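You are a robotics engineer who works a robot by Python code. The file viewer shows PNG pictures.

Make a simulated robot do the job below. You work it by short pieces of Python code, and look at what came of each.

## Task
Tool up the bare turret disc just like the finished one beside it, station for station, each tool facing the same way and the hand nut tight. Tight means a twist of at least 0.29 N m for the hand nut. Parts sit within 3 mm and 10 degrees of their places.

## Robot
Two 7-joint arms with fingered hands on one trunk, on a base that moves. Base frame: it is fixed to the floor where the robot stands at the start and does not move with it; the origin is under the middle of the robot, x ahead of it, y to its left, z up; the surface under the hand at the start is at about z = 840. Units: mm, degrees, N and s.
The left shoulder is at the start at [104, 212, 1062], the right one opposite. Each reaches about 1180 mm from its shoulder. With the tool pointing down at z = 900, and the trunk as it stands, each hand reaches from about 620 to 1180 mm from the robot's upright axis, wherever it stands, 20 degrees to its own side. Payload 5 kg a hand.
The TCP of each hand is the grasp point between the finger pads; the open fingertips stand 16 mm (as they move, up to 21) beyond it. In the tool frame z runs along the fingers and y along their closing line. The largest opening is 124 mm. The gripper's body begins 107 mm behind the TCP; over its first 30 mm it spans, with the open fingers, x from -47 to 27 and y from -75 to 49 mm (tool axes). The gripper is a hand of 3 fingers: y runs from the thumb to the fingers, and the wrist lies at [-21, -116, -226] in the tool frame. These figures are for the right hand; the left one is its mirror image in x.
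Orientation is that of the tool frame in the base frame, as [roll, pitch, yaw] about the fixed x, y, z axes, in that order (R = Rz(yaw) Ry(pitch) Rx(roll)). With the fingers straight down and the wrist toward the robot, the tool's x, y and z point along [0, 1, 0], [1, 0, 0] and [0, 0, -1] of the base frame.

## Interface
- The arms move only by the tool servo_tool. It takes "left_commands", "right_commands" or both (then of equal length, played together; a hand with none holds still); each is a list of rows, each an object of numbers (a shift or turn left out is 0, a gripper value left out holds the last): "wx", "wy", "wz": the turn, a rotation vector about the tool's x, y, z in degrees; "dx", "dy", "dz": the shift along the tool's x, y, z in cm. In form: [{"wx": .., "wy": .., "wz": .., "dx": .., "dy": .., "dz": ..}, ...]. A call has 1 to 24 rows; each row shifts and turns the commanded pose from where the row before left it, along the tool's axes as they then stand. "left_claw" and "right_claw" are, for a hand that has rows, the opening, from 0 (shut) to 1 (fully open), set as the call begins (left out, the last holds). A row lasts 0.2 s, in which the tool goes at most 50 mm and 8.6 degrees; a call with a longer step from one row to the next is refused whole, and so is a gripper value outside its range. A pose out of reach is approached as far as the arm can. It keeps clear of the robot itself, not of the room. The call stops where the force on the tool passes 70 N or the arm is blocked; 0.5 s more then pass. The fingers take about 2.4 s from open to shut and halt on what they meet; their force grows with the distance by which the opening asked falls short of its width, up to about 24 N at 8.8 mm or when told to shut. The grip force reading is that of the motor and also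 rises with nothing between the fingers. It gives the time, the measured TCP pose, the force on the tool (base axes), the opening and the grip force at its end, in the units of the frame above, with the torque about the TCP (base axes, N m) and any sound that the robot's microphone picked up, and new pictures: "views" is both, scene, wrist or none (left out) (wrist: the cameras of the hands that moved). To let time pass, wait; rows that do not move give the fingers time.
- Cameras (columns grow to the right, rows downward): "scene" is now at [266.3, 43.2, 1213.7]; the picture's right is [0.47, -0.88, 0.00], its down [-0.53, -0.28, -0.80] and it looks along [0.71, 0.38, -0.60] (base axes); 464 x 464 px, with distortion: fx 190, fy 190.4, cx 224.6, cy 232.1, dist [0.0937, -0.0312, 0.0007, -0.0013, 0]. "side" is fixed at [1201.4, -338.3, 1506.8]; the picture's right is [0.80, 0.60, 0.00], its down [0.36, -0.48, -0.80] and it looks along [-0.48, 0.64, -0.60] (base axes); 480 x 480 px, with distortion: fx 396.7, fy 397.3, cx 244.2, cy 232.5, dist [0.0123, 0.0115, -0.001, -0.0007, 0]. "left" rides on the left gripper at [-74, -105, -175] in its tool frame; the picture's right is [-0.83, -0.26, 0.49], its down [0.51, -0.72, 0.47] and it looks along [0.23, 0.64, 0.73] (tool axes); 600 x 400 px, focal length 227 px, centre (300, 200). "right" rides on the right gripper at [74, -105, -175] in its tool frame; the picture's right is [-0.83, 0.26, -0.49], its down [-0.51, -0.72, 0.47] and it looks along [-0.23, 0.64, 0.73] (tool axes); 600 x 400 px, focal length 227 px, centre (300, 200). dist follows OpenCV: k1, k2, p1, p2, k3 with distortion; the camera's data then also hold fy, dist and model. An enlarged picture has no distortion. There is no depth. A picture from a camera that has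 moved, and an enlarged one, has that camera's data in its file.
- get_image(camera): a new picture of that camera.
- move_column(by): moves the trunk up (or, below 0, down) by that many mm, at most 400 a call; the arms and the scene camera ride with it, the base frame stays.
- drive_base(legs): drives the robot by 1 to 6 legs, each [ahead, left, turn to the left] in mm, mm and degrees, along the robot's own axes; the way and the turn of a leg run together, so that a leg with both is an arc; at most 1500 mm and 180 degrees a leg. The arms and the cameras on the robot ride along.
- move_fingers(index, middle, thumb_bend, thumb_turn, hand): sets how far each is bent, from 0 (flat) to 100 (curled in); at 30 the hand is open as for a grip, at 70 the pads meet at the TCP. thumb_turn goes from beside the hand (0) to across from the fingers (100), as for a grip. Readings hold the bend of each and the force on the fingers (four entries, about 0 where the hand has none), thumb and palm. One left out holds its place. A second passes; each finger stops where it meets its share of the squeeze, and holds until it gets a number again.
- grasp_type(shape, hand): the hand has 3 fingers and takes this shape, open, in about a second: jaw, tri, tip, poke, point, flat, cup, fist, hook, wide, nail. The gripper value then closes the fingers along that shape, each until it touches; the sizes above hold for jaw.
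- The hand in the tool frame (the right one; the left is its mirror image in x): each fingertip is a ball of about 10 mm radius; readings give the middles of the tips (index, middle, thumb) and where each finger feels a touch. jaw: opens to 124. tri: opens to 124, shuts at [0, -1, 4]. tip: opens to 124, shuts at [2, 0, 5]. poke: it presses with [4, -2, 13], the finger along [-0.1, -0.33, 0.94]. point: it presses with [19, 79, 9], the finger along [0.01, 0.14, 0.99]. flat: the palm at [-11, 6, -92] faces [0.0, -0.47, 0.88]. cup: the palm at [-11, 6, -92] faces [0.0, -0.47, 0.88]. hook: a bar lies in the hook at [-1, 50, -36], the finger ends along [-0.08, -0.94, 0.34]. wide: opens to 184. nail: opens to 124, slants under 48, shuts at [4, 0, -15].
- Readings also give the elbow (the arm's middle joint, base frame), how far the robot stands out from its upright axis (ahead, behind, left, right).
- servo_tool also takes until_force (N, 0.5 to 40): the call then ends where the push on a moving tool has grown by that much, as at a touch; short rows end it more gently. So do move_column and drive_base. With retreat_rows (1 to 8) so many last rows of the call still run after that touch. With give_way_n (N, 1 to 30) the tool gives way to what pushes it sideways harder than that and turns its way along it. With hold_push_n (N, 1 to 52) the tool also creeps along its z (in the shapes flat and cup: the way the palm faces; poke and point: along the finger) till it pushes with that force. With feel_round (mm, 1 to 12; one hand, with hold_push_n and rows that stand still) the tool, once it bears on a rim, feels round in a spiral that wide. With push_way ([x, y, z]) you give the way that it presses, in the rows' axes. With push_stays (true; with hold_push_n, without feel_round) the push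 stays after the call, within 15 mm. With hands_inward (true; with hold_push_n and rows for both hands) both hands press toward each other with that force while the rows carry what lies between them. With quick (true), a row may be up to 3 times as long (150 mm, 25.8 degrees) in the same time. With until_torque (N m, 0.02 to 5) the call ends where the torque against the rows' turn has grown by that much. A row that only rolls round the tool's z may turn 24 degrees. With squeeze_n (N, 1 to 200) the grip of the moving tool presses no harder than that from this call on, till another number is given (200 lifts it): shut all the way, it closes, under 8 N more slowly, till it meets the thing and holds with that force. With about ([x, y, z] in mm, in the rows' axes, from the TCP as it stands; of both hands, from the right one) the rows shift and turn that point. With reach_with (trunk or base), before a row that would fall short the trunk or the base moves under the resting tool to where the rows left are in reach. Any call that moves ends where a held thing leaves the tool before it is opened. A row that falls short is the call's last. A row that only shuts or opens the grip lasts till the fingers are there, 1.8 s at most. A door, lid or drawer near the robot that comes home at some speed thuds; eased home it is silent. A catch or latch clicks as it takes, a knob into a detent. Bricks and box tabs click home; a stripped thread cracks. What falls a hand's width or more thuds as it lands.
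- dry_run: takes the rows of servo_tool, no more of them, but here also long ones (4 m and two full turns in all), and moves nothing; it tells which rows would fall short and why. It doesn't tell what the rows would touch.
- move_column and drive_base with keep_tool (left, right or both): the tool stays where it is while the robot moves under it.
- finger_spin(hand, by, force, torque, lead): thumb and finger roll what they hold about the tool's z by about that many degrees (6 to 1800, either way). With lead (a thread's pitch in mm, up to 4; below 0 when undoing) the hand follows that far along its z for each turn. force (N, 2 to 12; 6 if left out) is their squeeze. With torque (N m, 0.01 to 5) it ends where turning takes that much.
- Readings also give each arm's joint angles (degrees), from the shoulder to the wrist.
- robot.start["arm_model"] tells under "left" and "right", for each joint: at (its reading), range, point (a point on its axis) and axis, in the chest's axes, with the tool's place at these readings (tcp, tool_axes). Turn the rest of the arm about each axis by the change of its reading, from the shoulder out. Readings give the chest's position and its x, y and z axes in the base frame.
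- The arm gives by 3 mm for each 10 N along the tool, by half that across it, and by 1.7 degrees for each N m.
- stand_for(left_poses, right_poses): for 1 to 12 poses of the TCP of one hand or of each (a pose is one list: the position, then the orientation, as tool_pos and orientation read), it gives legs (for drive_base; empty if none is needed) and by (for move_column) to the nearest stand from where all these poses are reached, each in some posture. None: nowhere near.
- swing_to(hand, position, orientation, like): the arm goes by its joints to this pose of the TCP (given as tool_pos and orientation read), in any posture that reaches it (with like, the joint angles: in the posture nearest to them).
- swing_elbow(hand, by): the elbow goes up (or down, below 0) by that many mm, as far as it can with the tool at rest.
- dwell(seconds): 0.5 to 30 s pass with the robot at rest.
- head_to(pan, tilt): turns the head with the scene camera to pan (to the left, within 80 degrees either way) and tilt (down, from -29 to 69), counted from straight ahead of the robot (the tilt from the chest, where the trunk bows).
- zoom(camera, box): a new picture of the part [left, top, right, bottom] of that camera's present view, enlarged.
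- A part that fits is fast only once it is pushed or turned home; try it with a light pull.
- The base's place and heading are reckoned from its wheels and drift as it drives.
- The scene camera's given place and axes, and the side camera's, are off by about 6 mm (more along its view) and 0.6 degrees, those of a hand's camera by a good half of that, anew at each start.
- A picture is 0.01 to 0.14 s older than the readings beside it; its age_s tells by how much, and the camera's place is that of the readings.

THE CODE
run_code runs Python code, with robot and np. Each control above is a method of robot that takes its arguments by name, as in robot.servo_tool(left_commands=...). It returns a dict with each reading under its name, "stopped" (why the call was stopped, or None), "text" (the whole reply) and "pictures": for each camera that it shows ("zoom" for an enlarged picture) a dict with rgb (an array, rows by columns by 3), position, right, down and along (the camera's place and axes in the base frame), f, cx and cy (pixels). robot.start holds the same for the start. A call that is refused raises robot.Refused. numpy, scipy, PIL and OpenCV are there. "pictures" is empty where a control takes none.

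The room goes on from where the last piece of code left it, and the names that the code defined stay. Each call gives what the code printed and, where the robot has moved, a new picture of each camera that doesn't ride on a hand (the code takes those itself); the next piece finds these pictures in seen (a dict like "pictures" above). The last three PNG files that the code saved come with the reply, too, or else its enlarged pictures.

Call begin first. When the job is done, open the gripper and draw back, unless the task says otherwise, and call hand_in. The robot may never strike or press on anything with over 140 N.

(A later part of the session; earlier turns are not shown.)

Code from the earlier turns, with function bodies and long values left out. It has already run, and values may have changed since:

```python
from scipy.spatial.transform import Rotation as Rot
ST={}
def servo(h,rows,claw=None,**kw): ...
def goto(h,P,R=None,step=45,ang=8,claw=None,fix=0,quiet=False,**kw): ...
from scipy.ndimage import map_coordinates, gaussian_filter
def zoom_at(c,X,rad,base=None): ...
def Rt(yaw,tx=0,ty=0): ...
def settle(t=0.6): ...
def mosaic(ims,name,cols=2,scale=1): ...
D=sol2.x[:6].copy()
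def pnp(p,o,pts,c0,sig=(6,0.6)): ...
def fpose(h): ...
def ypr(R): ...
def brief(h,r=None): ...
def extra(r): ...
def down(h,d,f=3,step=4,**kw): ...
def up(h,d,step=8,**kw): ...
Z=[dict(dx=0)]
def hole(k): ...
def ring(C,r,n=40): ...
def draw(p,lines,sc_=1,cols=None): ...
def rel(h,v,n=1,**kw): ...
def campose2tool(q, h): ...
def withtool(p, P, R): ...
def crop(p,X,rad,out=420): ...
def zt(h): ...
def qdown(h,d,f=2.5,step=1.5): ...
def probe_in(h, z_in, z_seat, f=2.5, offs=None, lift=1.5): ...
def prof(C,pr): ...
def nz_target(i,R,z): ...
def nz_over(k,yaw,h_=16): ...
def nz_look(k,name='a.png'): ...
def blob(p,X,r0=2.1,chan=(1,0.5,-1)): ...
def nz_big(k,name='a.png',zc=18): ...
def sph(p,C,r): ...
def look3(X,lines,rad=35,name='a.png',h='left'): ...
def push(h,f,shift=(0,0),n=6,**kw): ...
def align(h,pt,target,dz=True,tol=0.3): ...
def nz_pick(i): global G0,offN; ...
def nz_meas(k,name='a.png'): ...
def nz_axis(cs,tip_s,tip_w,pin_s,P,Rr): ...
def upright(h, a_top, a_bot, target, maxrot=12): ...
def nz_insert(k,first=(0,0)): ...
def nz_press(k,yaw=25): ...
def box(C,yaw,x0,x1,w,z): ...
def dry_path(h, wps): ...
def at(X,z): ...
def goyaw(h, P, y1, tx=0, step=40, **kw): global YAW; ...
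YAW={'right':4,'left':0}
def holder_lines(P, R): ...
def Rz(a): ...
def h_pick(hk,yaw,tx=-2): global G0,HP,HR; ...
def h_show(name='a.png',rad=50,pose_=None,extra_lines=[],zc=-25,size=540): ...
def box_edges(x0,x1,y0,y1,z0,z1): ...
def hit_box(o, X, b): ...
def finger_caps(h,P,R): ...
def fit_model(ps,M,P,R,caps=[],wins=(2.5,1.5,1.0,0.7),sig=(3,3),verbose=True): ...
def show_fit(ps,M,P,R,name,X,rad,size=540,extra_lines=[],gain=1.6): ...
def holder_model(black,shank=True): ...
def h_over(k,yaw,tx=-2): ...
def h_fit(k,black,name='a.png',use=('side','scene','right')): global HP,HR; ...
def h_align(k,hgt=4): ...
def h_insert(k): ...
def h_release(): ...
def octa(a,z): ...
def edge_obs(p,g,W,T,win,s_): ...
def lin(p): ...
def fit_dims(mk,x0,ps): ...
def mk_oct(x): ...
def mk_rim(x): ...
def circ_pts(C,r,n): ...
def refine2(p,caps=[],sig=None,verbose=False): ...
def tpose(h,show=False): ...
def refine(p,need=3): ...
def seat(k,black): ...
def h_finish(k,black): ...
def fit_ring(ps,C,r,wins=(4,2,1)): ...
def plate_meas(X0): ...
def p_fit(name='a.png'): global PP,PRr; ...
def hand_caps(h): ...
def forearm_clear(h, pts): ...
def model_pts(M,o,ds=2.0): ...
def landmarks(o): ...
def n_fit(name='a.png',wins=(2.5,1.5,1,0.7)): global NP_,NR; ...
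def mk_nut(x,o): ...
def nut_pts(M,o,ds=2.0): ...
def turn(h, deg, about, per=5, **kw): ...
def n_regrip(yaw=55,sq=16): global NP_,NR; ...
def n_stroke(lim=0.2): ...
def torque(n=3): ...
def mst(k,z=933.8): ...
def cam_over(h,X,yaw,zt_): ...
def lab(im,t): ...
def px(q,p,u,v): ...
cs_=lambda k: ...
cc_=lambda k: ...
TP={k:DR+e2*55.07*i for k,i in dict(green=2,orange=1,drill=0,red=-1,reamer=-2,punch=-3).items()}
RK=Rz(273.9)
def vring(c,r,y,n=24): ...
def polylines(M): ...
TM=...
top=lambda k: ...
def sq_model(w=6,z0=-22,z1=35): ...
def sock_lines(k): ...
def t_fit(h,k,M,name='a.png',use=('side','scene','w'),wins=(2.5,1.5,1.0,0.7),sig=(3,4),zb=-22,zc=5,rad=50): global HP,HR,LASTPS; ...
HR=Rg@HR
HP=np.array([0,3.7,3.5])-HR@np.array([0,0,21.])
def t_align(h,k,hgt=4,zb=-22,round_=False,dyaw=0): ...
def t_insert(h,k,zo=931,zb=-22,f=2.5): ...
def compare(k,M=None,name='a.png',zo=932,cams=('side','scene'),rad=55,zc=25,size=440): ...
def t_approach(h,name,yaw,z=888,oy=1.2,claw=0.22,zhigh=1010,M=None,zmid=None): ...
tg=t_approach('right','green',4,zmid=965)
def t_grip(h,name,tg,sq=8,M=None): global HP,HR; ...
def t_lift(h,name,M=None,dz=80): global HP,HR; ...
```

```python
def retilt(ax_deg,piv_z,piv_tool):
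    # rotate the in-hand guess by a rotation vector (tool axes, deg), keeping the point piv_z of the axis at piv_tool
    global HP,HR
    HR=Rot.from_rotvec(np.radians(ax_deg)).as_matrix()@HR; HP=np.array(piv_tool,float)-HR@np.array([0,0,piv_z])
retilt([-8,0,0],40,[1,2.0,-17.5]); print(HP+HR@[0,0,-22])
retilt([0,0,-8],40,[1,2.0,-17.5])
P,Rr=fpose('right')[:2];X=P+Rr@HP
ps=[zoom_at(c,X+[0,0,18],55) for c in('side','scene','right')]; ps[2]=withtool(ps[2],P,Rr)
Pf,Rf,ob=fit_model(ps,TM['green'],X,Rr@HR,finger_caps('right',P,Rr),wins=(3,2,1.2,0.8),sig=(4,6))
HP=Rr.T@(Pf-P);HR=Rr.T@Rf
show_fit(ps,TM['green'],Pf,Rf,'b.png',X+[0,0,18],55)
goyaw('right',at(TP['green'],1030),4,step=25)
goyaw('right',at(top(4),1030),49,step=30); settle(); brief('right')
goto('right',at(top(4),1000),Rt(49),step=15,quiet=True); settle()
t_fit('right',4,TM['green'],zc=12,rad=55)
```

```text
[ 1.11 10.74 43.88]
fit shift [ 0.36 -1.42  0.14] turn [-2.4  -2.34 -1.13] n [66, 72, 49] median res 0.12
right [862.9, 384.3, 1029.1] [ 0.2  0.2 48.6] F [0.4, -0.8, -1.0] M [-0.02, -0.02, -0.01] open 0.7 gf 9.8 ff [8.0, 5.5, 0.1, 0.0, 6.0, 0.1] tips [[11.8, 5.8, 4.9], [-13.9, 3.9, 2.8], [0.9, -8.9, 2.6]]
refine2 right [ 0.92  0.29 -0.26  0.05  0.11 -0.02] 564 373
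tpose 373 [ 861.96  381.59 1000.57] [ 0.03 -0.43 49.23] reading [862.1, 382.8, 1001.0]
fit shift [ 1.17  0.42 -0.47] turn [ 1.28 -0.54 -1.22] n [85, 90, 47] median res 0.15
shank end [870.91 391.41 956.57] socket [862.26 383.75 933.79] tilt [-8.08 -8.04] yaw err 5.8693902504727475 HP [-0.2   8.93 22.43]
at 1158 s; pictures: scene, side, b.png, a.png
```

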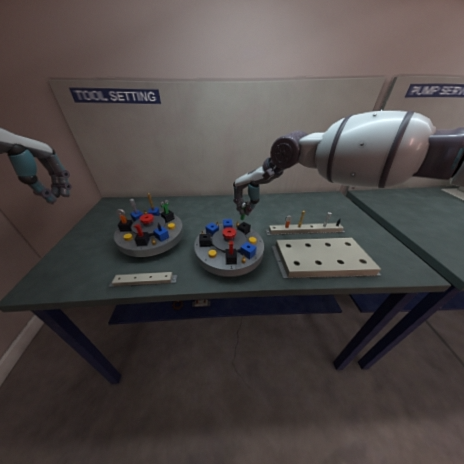

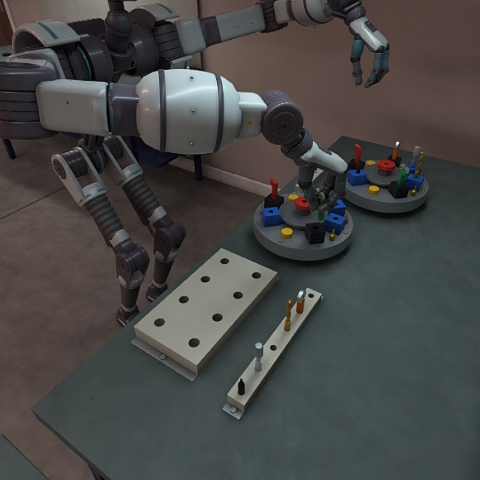

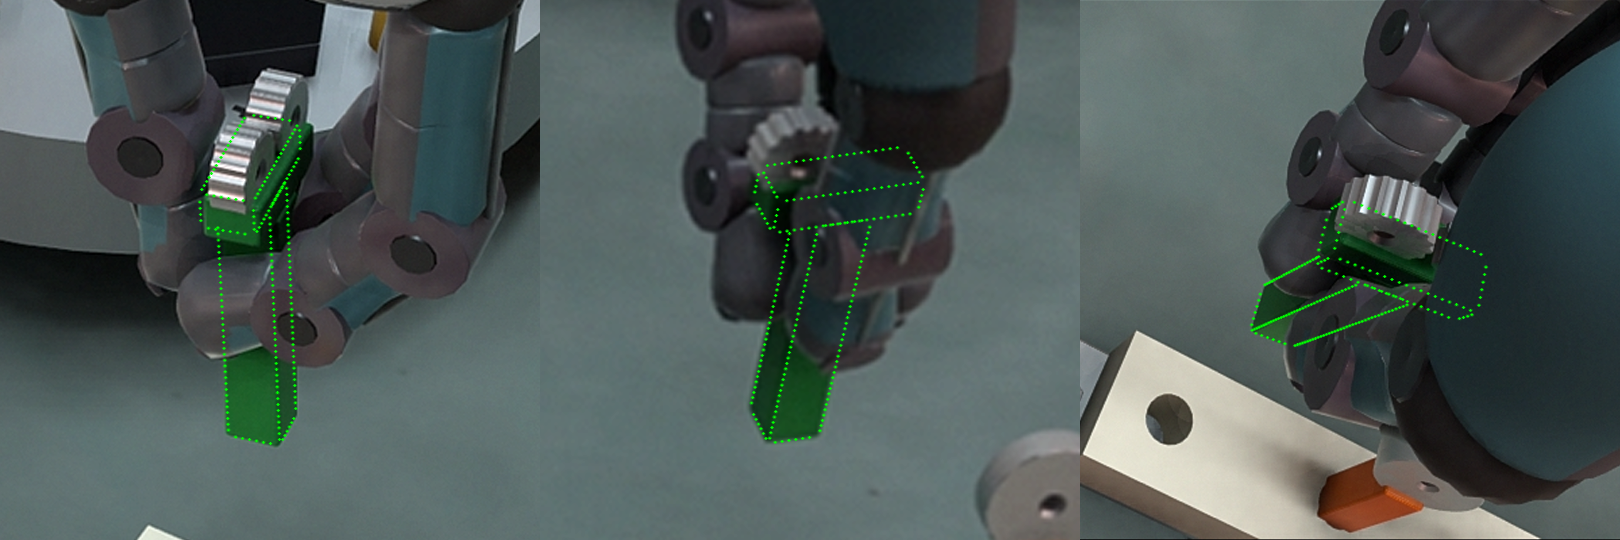

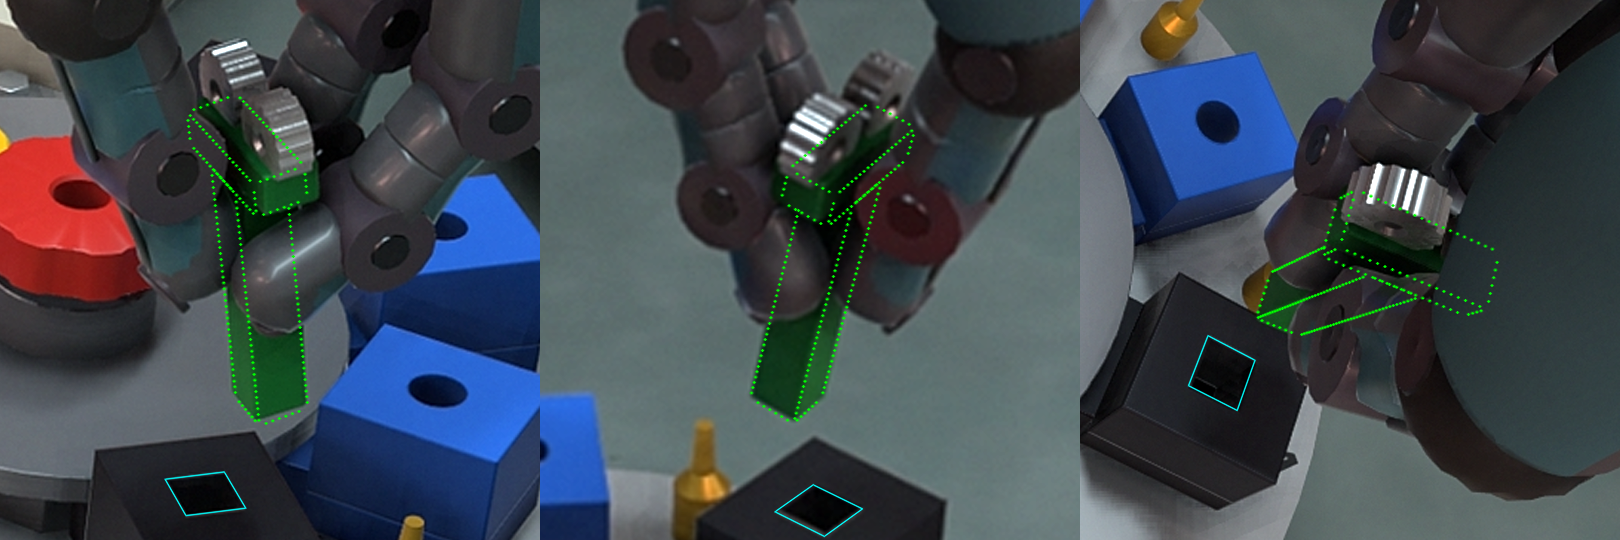

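```python
t_align('right',4,7)
t_fit('right',4,TM['green'],wins=(1.5,1.0,0.7),zc=12,rad=55)
brief('right')
```

```text
aligned [862.06 383.92 940.84] target [862.26 383.75 940.79] n 367 [11.37 -1.12 42.91]
rot err [0.05 0.19 0.08]
refine2 right [-0.15  0.9   0.09 -0.01  0.12 -0.03] 565 365
tpose 365 [859.  380.8 986.6] [11.37 -1.12 42.91] reading [860.2, 381.5, 986.5]
fit shift [ 0.6   0.61 -0.81] turn [1.05 0.14 0.08] n [96, 86, 49] median res 0.13
shank end [862.6  384.94 940.04] socket [862.26 383.75 933.79] tilt [-0.05 -1.  ] yaw err 0.0038077656847690378 HP [-0.18  9.92 23.06]
right [860.2, 381.5, 986.5] [11.3 -1.  42.8] F [-0.1, -0.6, -0.9] M [-0.02, -0.03, 0.01] open 0.3 gf 9.7 ff [7.8, 5.1, 0.0, 0.1, 6.0, 0.0] tips [[11.6, 6.7, 3.5], [-12.9, 5.8, 4.0], [0.9, -8.9, 2.6]]
at 1161 s; pictures: scene, side, a.png
```

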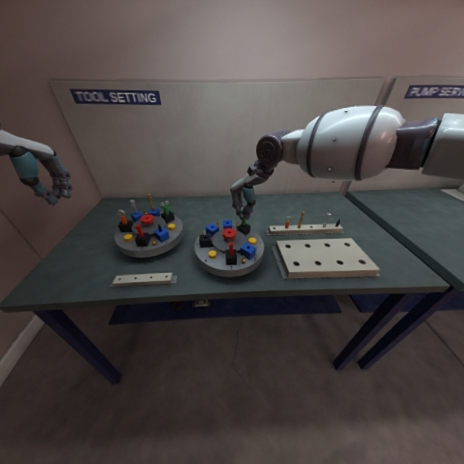

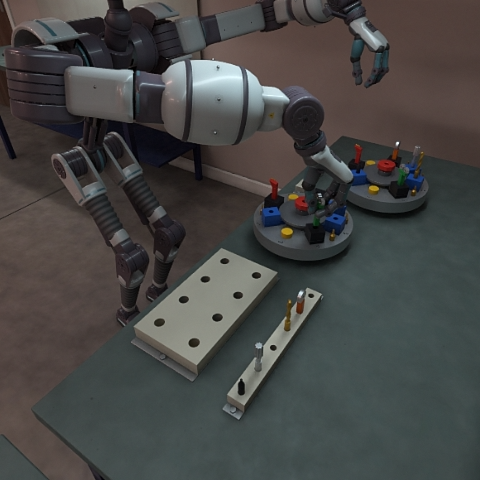

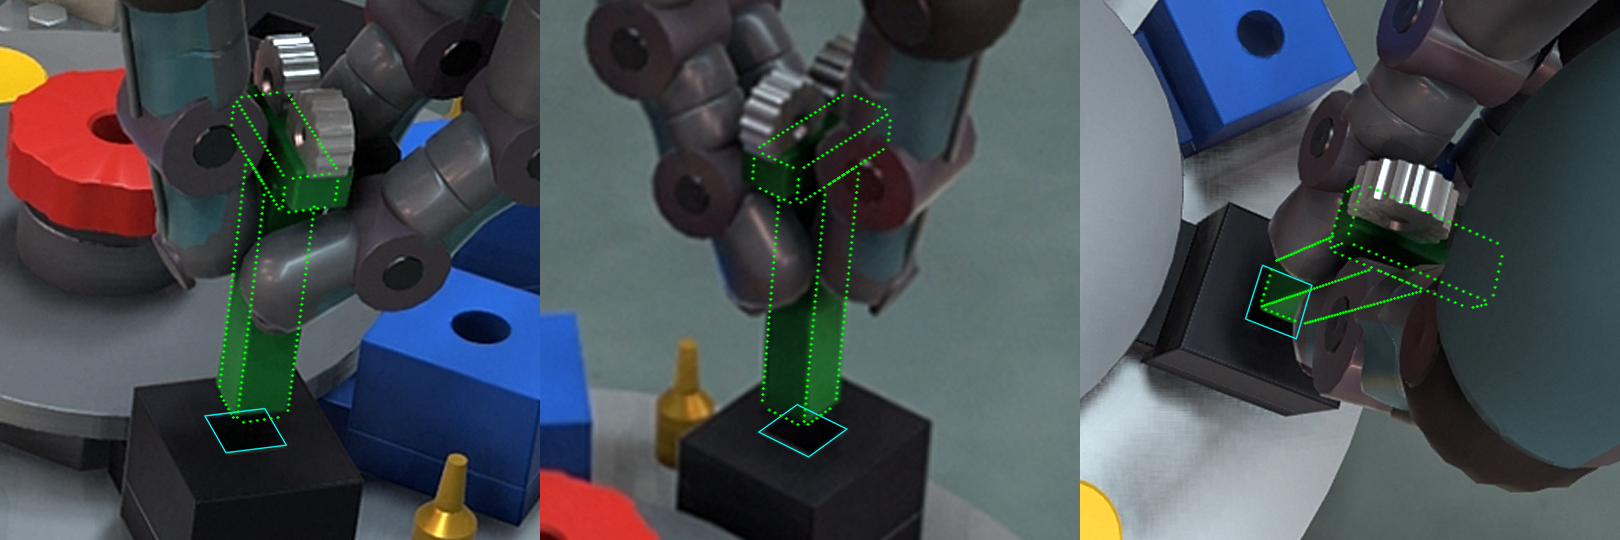

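```python
def colorize(p,col):
    q=dict(p);a=gaussian_filter(p['rgb'].astype(float),(0.6,0.6,0));s=a.sum(2)+15
    v={'green':(a[...,1]-(a[...,0]+a[...,2])/2)/s,'orange':(a[...,0]-a[...,2])/s*0.6,'gold':((a[...,0]+a[...,1])/2-a[...,2])/s}[col]
    m=np.clip(v/0.22,0,1)*200+20;q['rgb']=np.dstack([m]*3).astype(np.uint8);return q
P,Rr,n=tpose('right')
retilt([1.5,0,0],-22,HP+HR@[0,0,-22])
ps=[colorize(p,'green') for p in LASTPS]
Pf,Rf,ob=fit_model(ps,TM['green'],P+Rr@HP,Rr@HR,[],wins=(1.2,0.8,0.6),sig=(3,4))
print(Pf+Rf@[0,0,-22],top(4),np.degrees(Rf[:2,2]),np.degrees(np.arctan2(Rf[1,0],Rf[0,0]))-(D[3]+135-360))
show_fit(ps,TM['green'],Pf,Rf,'b.png',Pf+[0,0,12],50,gain=1)
show_fit(LASTPS,TM['green'],Pf,Rf,'a.png',Pf+[0,0,12],50,extra_lines=sock_lines(4))
```

```text
fit shift [-0.65 -0.02 -0.37] turn [-0.89  1.14 -1.02] n [100, 85, 81] median res 0.12
[861.51 384.58 939.67] [862.26 383.75 933.79] [2.19 0.88] -1.0254630040143482
at 1161 s; pictures: b.png, a.png
```

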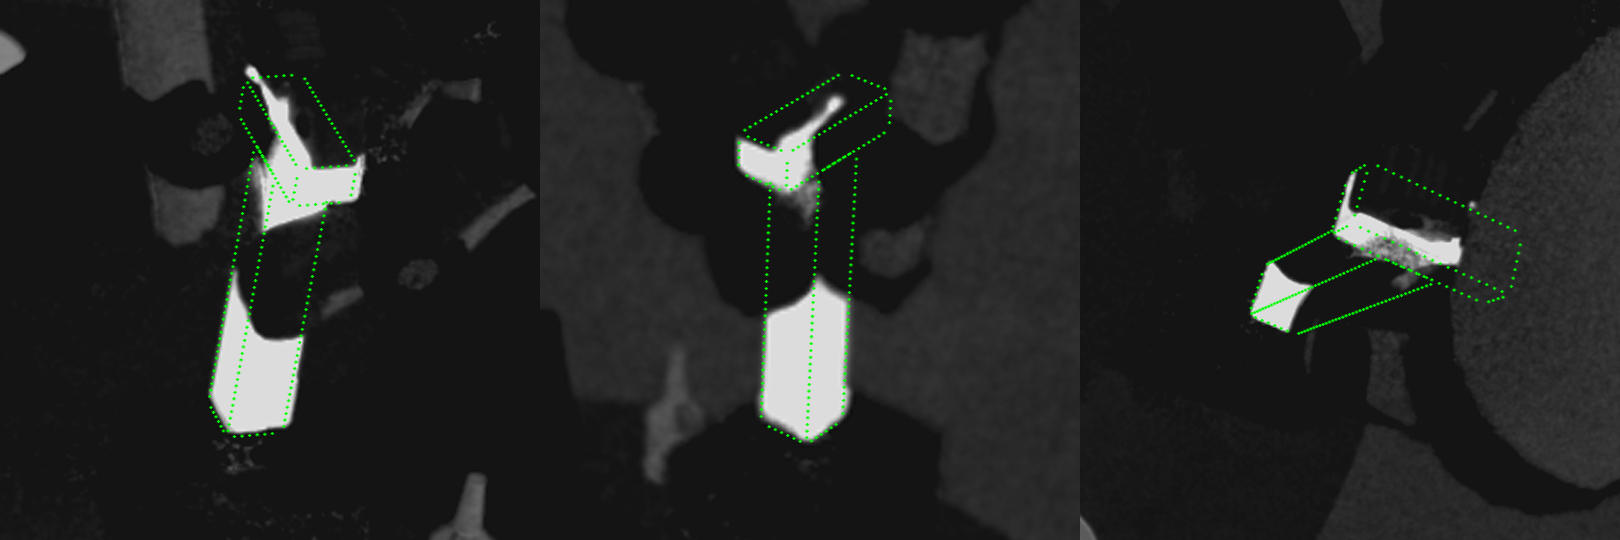

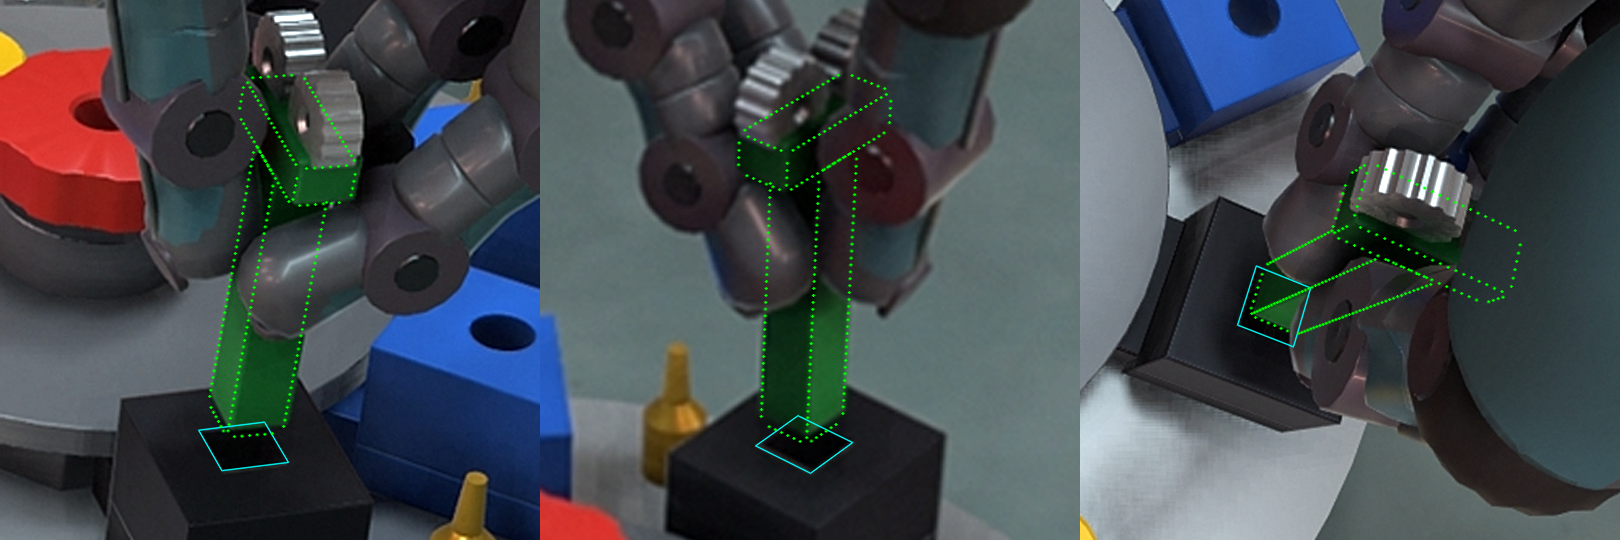

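```python
HP=Rr.T@(Pf-P);HR=Rr.T@Rf
t_align('right',4,4)
ok,zs=t_insert('right',4,zo=931.5)
def t_look(h,k,M,name='a.png',zc=20,rad=50):
    P,Rr,n=tpose(h); X=P+Rr@HP;print('origin',X)
    ps=[zoom_at(c,X+[0,0,zc],rad+5) for c in('side','scene',h)]; ps[2]=withtool(ps[2],P,Rr); ps[1]=refine(ps[1],3)[0]
    show_fit(ps,M,X,Rr@HR,name,X+[0,0,zc],rad,extra_lines=sock_lines(k))
if ok and zt('right')<zs+3: push('right',6)
t_look('right',4,TM['green'])
```

```text
aligned [861.97 383.78 937.85] target [862.26 383.75 937.79] n 354 [ 9.34 -0.14 43.95]
rot err [ 0.22 -0.04 -0.01]
seat TCP z 955.8610661538586 in 975.1467590529755
  try [0. 0.] -> [857.7, 378.4, 955.3] F [0.8, -0.7, -0.6] open 0.4 free
ok True origin [861.53 383.28 930.9 ]
right [857.7, 378.4, 955.3] [ 9.4  0.1 44. ] F [0.8, -0.7, -0.6] M [-0.05, 0.0, 0.01] open 0.4 gf 9.6 ff [7.9, 5.3, 0.0, 0.1, 5.8, 0.0] tips [[11.8, 5.7, 3.8], [-12.9, 5.8, 4.0], [0.9, -8.9, 2.6]]
push 6 TCP [858.5 380.4 953.5] F [0.03, -0.41, 3.55] [0.1, -0.7, 4.5] index [853.84 392.27 947.23] [11.8  5.8  5.4]
origin [862.1  383.76 929.33]
at 1170 s; pictures: scene, side, a.png
```

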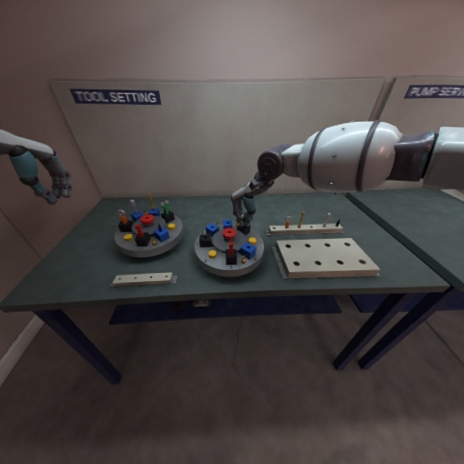

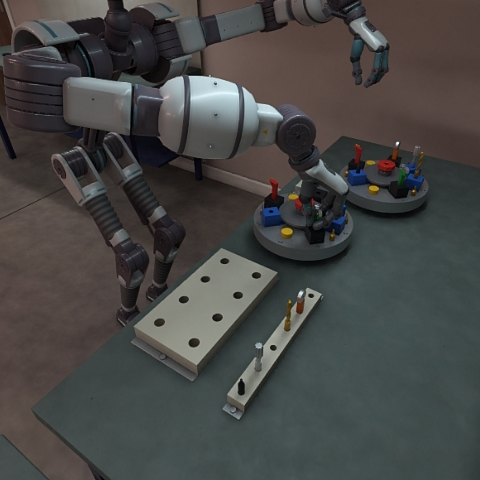

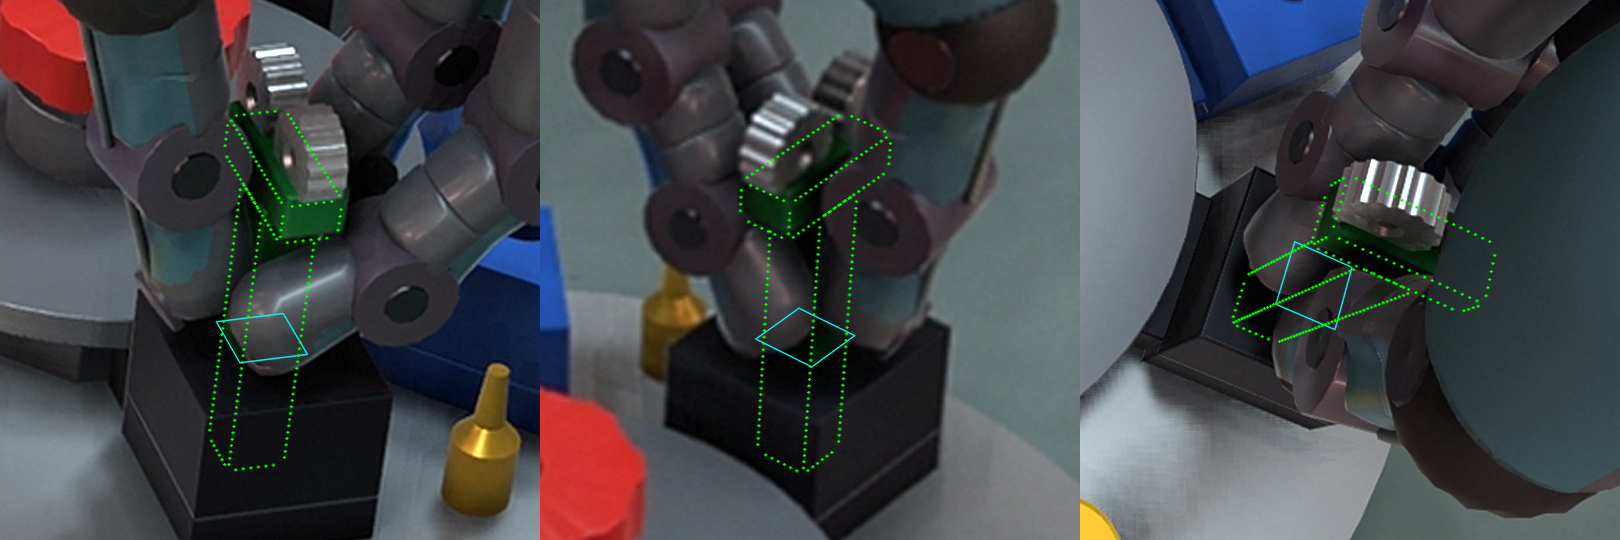

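```python
def t_release(h,claw=0.25,dz=75):
    rel(h,[0,0,1.5]); r=servo(h,Z*5,claw=claw); extra(r); settle(0.5); brief(h)
    r=rel(h,[0,0,dz],10,until_force=3); extra(r); brief(h)
    if r['stopped']: raise Exception('touched going up')
t_release('right',0.25,85)
YAW['right']=44
goyaw('right',[900,150,1060],4,step=35); settle()
compare(4,TM['green'],zo=931)
print(dry_path('right',[(at(TP['orange'],1010),4),(at(TP['orange'],888),4),(at(TP['orange'],1060),4),(at(top(7),1060),4),(at(top(7),954),4)]))
for y0,y1 in ((4,-176),(4,184),(184,4),(-176,4)):
    print('left',y0,y1,robot.stand_for(left_poses=[list(at(TP['orange'],888))+[180,0,90+y0],list(at(top(7),954))+[180,0,90+y1]])['text'][:200])
    print('right',y0,y1,robot.stand_for(right_poses=[list(at(TP['orange'],888))+[180,0,90+y0],list(at(top(7),954))+[180,0,90+y1]])['text'][:200])
```

```text
right [858.6, 380.3, 953.9] [ 9.2  0.  44. ] F [0.6, 0.0, -0.2] M [0.0, 0.02, 0.0] open 33.4 gf 0.0 ff [0.0, 0.0, 0.1, 0.1, 0.0, 0.0] tips [[12.5, 26.2, 5.3], [-11.8, 25.1, 5.0], [0.0, -26.8, 3.1]]
right [856.7, 379.2, 1037.2] [ 9.2  0.  44. ] F [0.6, -0.2, 0.6] M [-0.01, 0.02, 0.01] open 32.9 gf 0.1 ff [0.0, 0.0, 0.0, 0.0, 0.1, 0.1] tips [[12.2, 24.8, 4.7], [-11.8, 25.1, 5.0], [0.0, -26.8, 3.1]]
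every row is in reach
left 4 -176 legs: [[150.0, -75.0, 0.0]]
by: 0.0
right 4 -176 legs: [[150.0, 0.0, 0.0]]
by: 0.0
left 4 184 legs: [[150.0, -75.0, 0.0]]
by: 0.0
right 4 184 legs: [[150.0, 0.0, 0.0]]
by: 0.0
left 184 4 legs: [[225.0, -300.0, 0.0]]
by: -100.0
right 184 4 legs: [[225.0, 0.0, 0.0]]
by: 0.0
left -176 4 legs: [[225.0, -300.0, 0.0]]
by: -100.0
right -176 4 legs: [[225.0, 0.0, 0.0]]
by: 0.0
at 1181 s; pictures: scene, side, a.png
```

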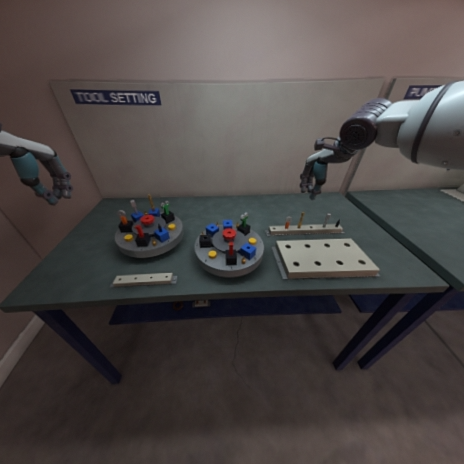

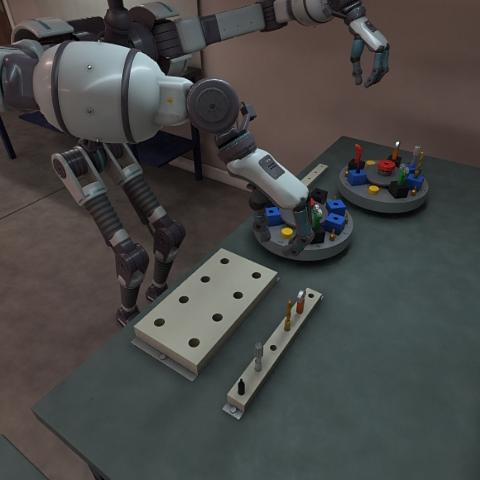

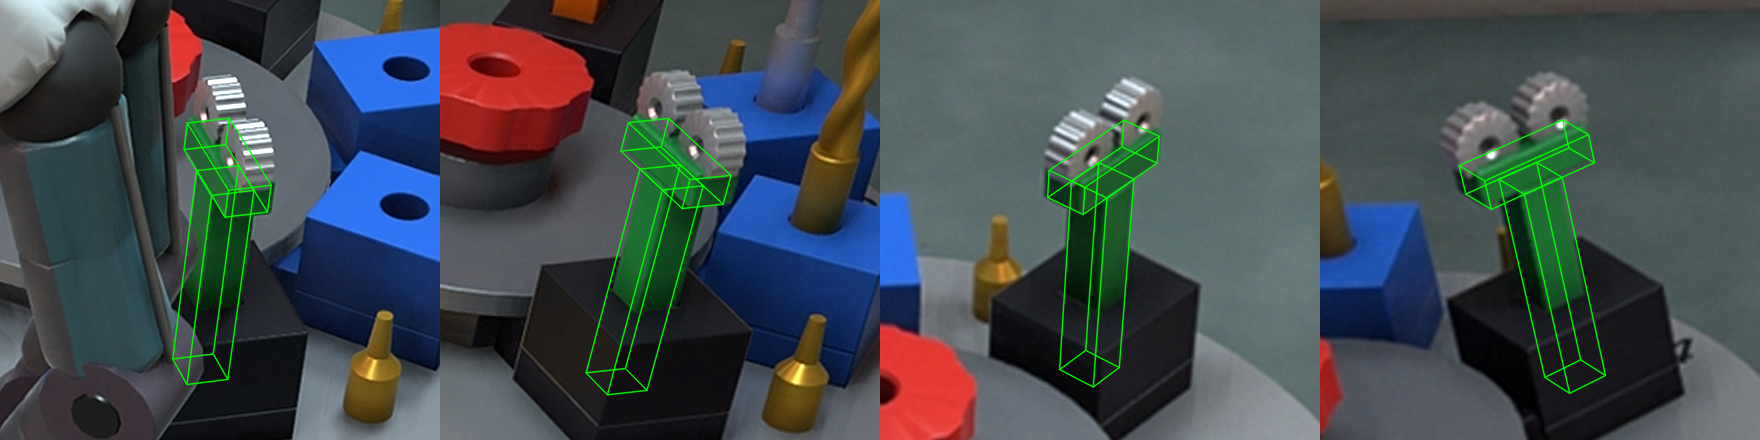

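```python
def circ(y,r,zc,n=24): 
    a=np.linspace(0,2*np.pi,n+1);Q=np.c_[r*np.cos(a),np.full(n+1,y),zc+r*np.sin(a)];return [(Q[i],Q[i+1]) for i in range(n)]
OM=dict(boxes=[(-5.5,5.5,-5.5,5.5,0,37)],lines=circ(3.5,14,47)+circ(-3.5,14,47))
goyaw('right',[900,120,1000],4,step=35); settle()
ims=[]
for c,X,R in (('side',TP['orange'],RK),('scene',TP['orange'],RK),('right',TP['orange'],RK),('side',mst(7,931),Rz(D[3]+270)),('scene',mst(7,931),Rz(D[3]+270)),('left',mst(7,931),Rz(D[3]+270))):
    X=np.array(X,float);p=zoom_at(c,X+[0,0,35],40);q=crop(p,X+[0,0,35],36,520);q['rgb']=np.clip(q['rgb']*1.5,0,255)
    ims.append(draw(q,[X+np.array([[0,0,0],[0,0,70.]])],cols=[(0,255,0)]))
mosaic(ims,'a.png',3)
```

```text
at 1183 s; pictures: scene, side, a.png
```

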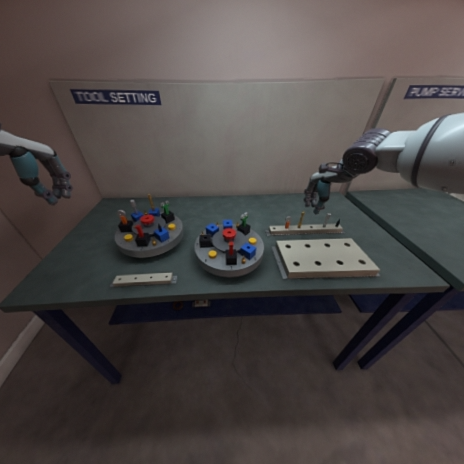

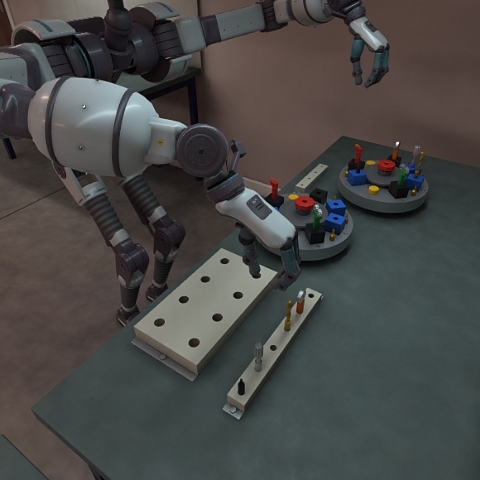

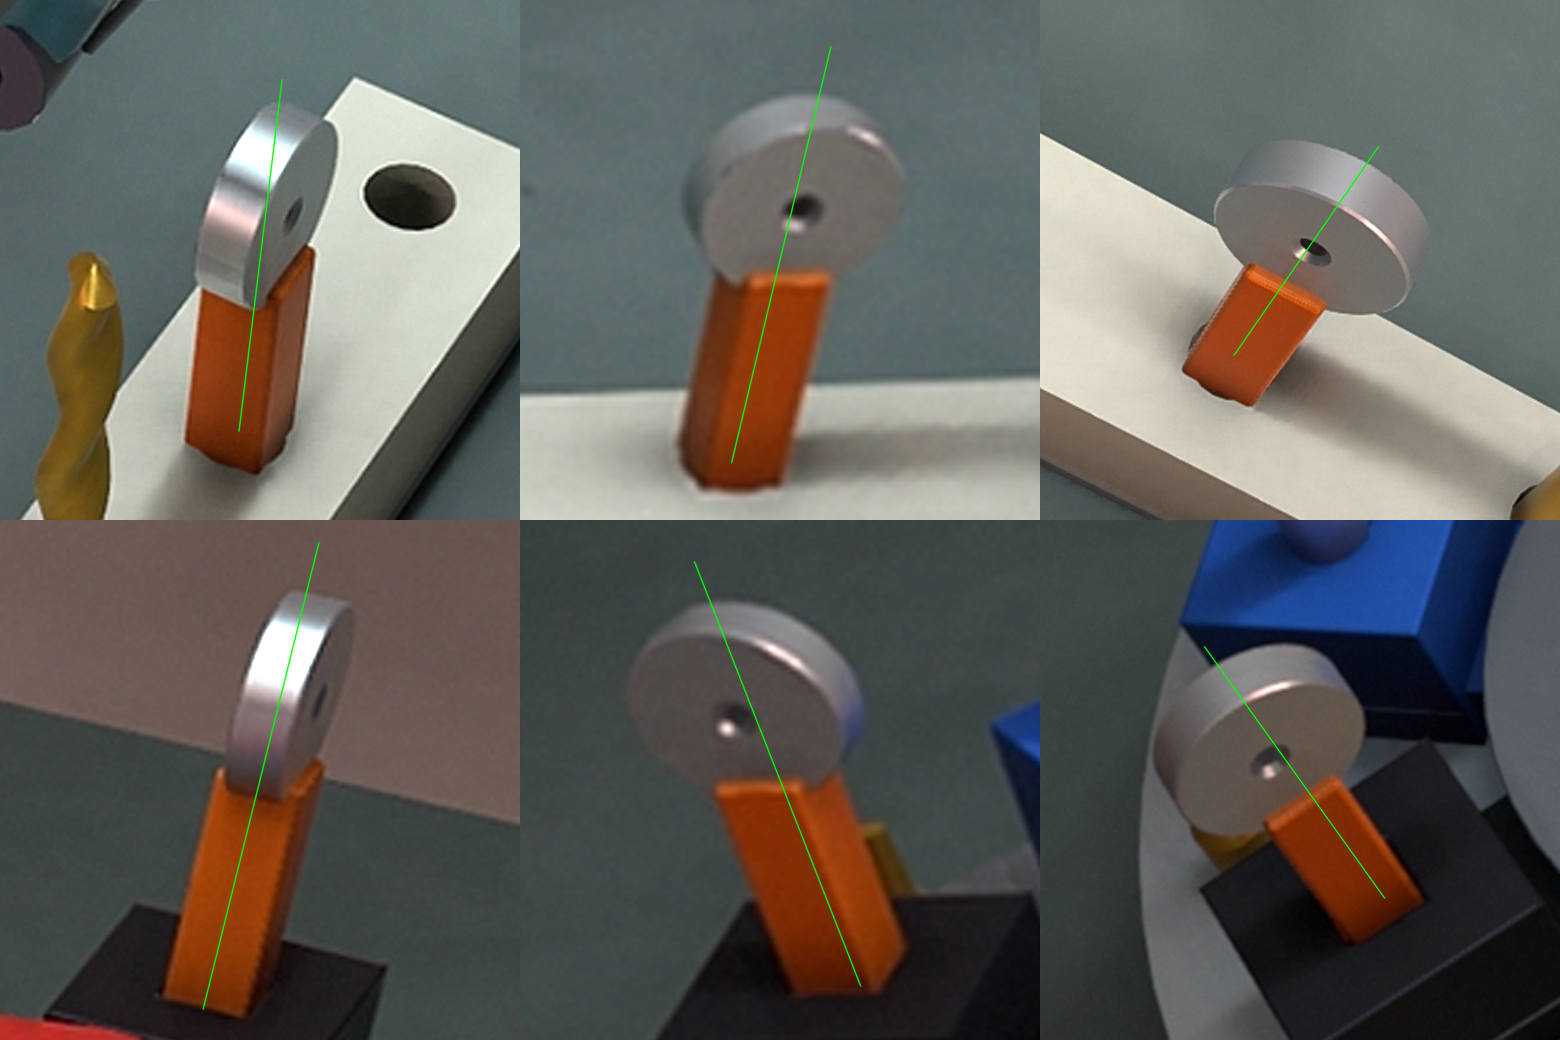

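```python
print(dry_path('right',[(at(TP['orange'],1010),4),(at(TP['orange'],888),4),(at(TP['orange'],1060),4),(at(top(7),1060),-86),(at(top(7),954),-86),(at(top(7),1040),-86),(at(top(7),1040),94),(at(top(7),954),94),(at(top(7),1010),94),(at(top(7),1010),4)]))
TM['orange']=dict(boxes=[(-5.5,5.5,-5.5,5.5,0,37)],lines=circ(3.5,14,47)+circ(-3.5,14,47))
goyaw('right',[920,150,1020],4,step=35)
tg=t_approach('right','orange',4,z=889,zmid=965)
```

```text
every row is in reach
refine2 right [-3.48 -0.16 -5.72 -0.01 -1.2   0.31] 86 78
tpose 78 [939.28 183.54 971.54] [-0.43  0.99  3.83] reading [942.6, 183.4, 966.4]
at 1188 s; pictures: scene, side, a.png
```

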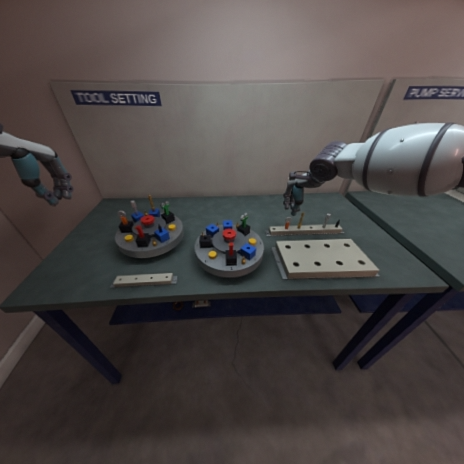

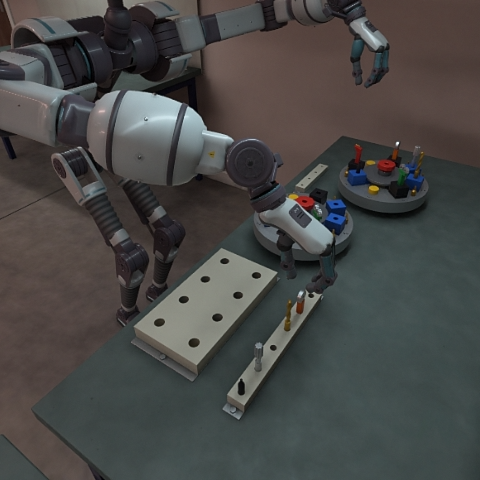

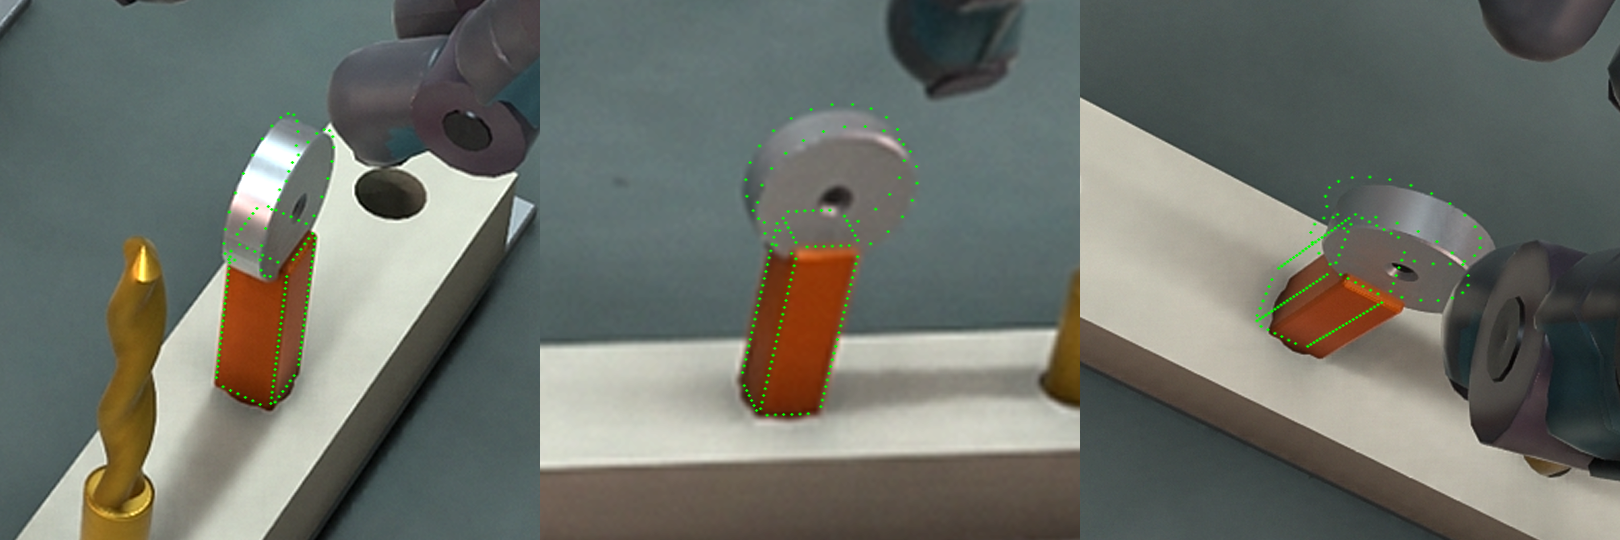

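```python
TM['orange']=dict(boxes=[(-5.5,5.5,-5.5,5.5,-22,36.5)],lines=circ(3.5,13.7,46.3)+circ(-3.5,13.7,46.3))
tg=at(TP['orange'],889.5)-Rt(4)@np.array([0,2.2,0])+[0,0.3,0]
t_grip('right','orange',tg,sq=10)
r=servo('right',Z*8); brief('right'); print(ST['right_touch'])
```

```text
right [941.4, 187.7, 892.9] [ 0.2 -0.1  4.2] F [0.1, 0.1, -1.6] M [0.0, -0.04, 0.0] open 29.6 gf 0.0 ff [0.0, 0.1, 0.0, 0.1, 0.1, 0.0] tips [[11.4, 24.0, 5.3], [-11.5, 23.0, 4.8], [0.1, -24.1, 3.5]]
at [942.19 187.01 888.22] target [941.66 186.19 889.5 ]
right [942.8, 187.3, 887.8] [ 0.1 -0.1  4.2] F [0.3, 0.0, 0.0] M [0.03, -0.01, -0.08] open 4.5 gf 6.4 ff [4.8, 2.5, 0.0, 0.0, 4.5, 0.0] tips [[13.2, 11.2, 4.8], [-12.5, 7.7, 4.8], [-0.6, -13.4, 3.8]]
[[7.0, 6.0, 5.0], [-5.4, 7.6, 4.5], [0.9, -5.0, 3.1]]
right [942.3, 187.0, 888.0] [0.1 0.  4.2] F [1.9, -0.6, -0.5] M [0.01, -0.05, 0.0] open 4.8 gf 6.5 ff [7.4, 5.8, 0.0, 0.0, 4.6, 0.1] tips [[13.2, 11.2, 4.8], [-12.5, 7.0, 4.6], [-0.6, -13.4, 3.8]]
[[6.4, 6.3, 5.2], [-5.6, 6.9, 4.1], [0.4, -5.7, 2.9]]
at 1200 s; pictures: scene, side, a.png
```

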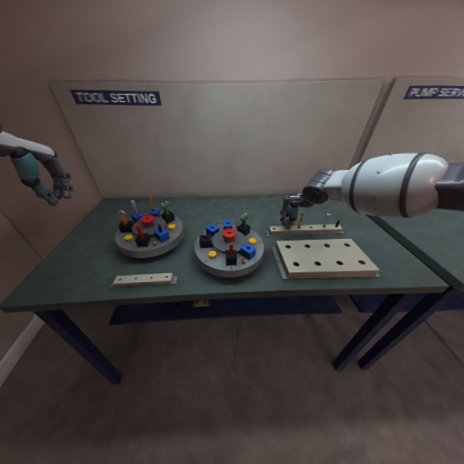

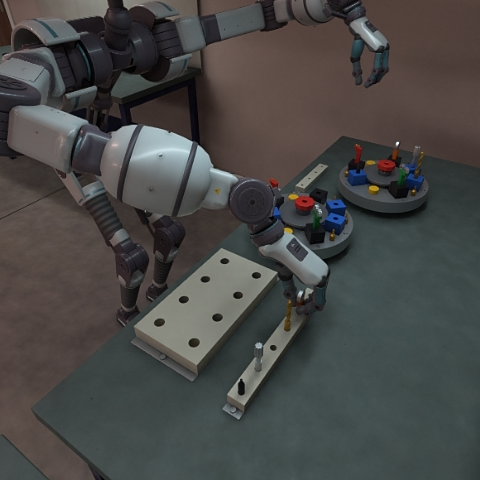

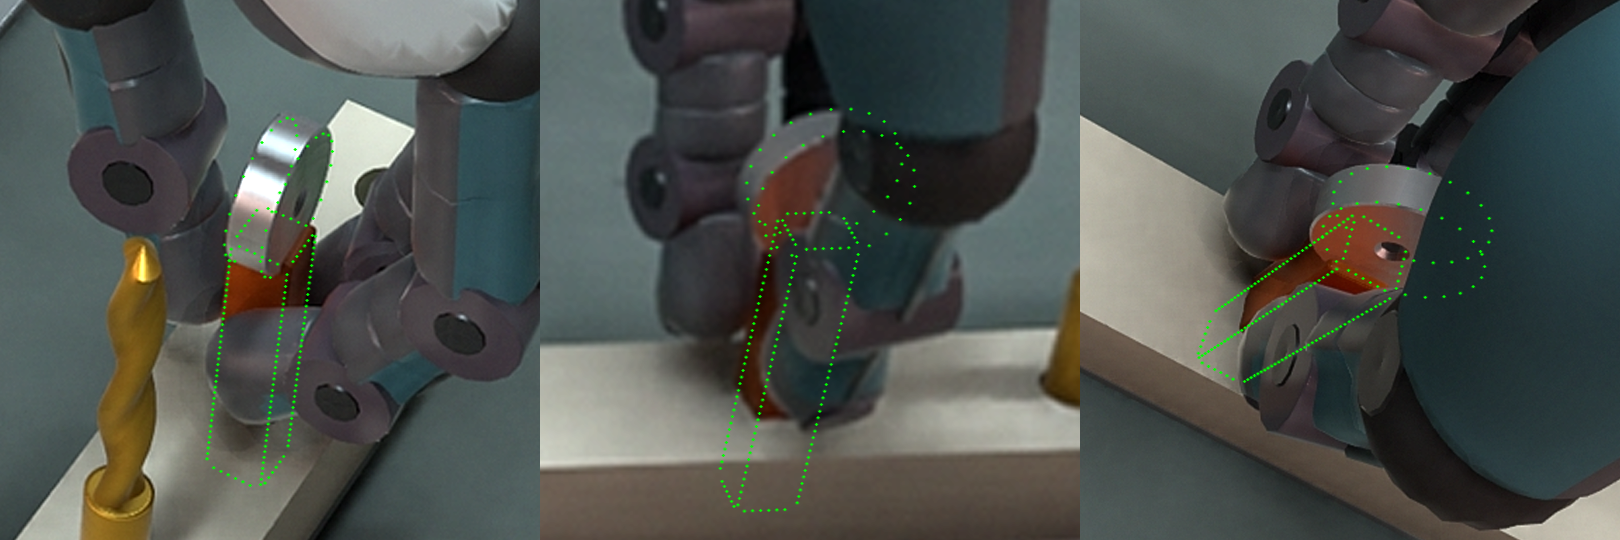

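```python
t_lift('right','orange',dz=110)
```

```text
> right_touch: [[6.8, 7.5, 5.5], [-4.9, 6.4, 4.2], [0.8, -4.8, 2.7]]
right [940.7, 186.4, 921.8] [ 0.1 -0.1  4.2] F [0.4, 0.5, -1.3] M [-0.01, 0.0, 0.01] open 3.3 gf 9.9 ff [7.5, 2.5, 0.0, 0.1, 7.8, 0.1] tips [[13.2, 11.2, 4.8], [-13.3, 5.9, 5.2], [0.0, -12.9, 3.0]]
right [941.7, 186.6, 999.5] [ 0.1 -0.1  4.2] F [0.2, 0.4, -1.0] M [0.01, 0.03, 0.0] open 3.7 gf 10.0 ff [8.4, 6.4, 0.1, 0.1, 5.3, 0.0] tips [[11.7, 8.4, 4.0], [-13.3, 5.9, 5.2], [1.7, -11.0, 1.9]]
[[6.2, 7.8, 4.4], [-5.9, 8.2, 3.5], [0.1, -2.4, 3.0]]
at 1204 s; pictures: scene, side, a.png
```

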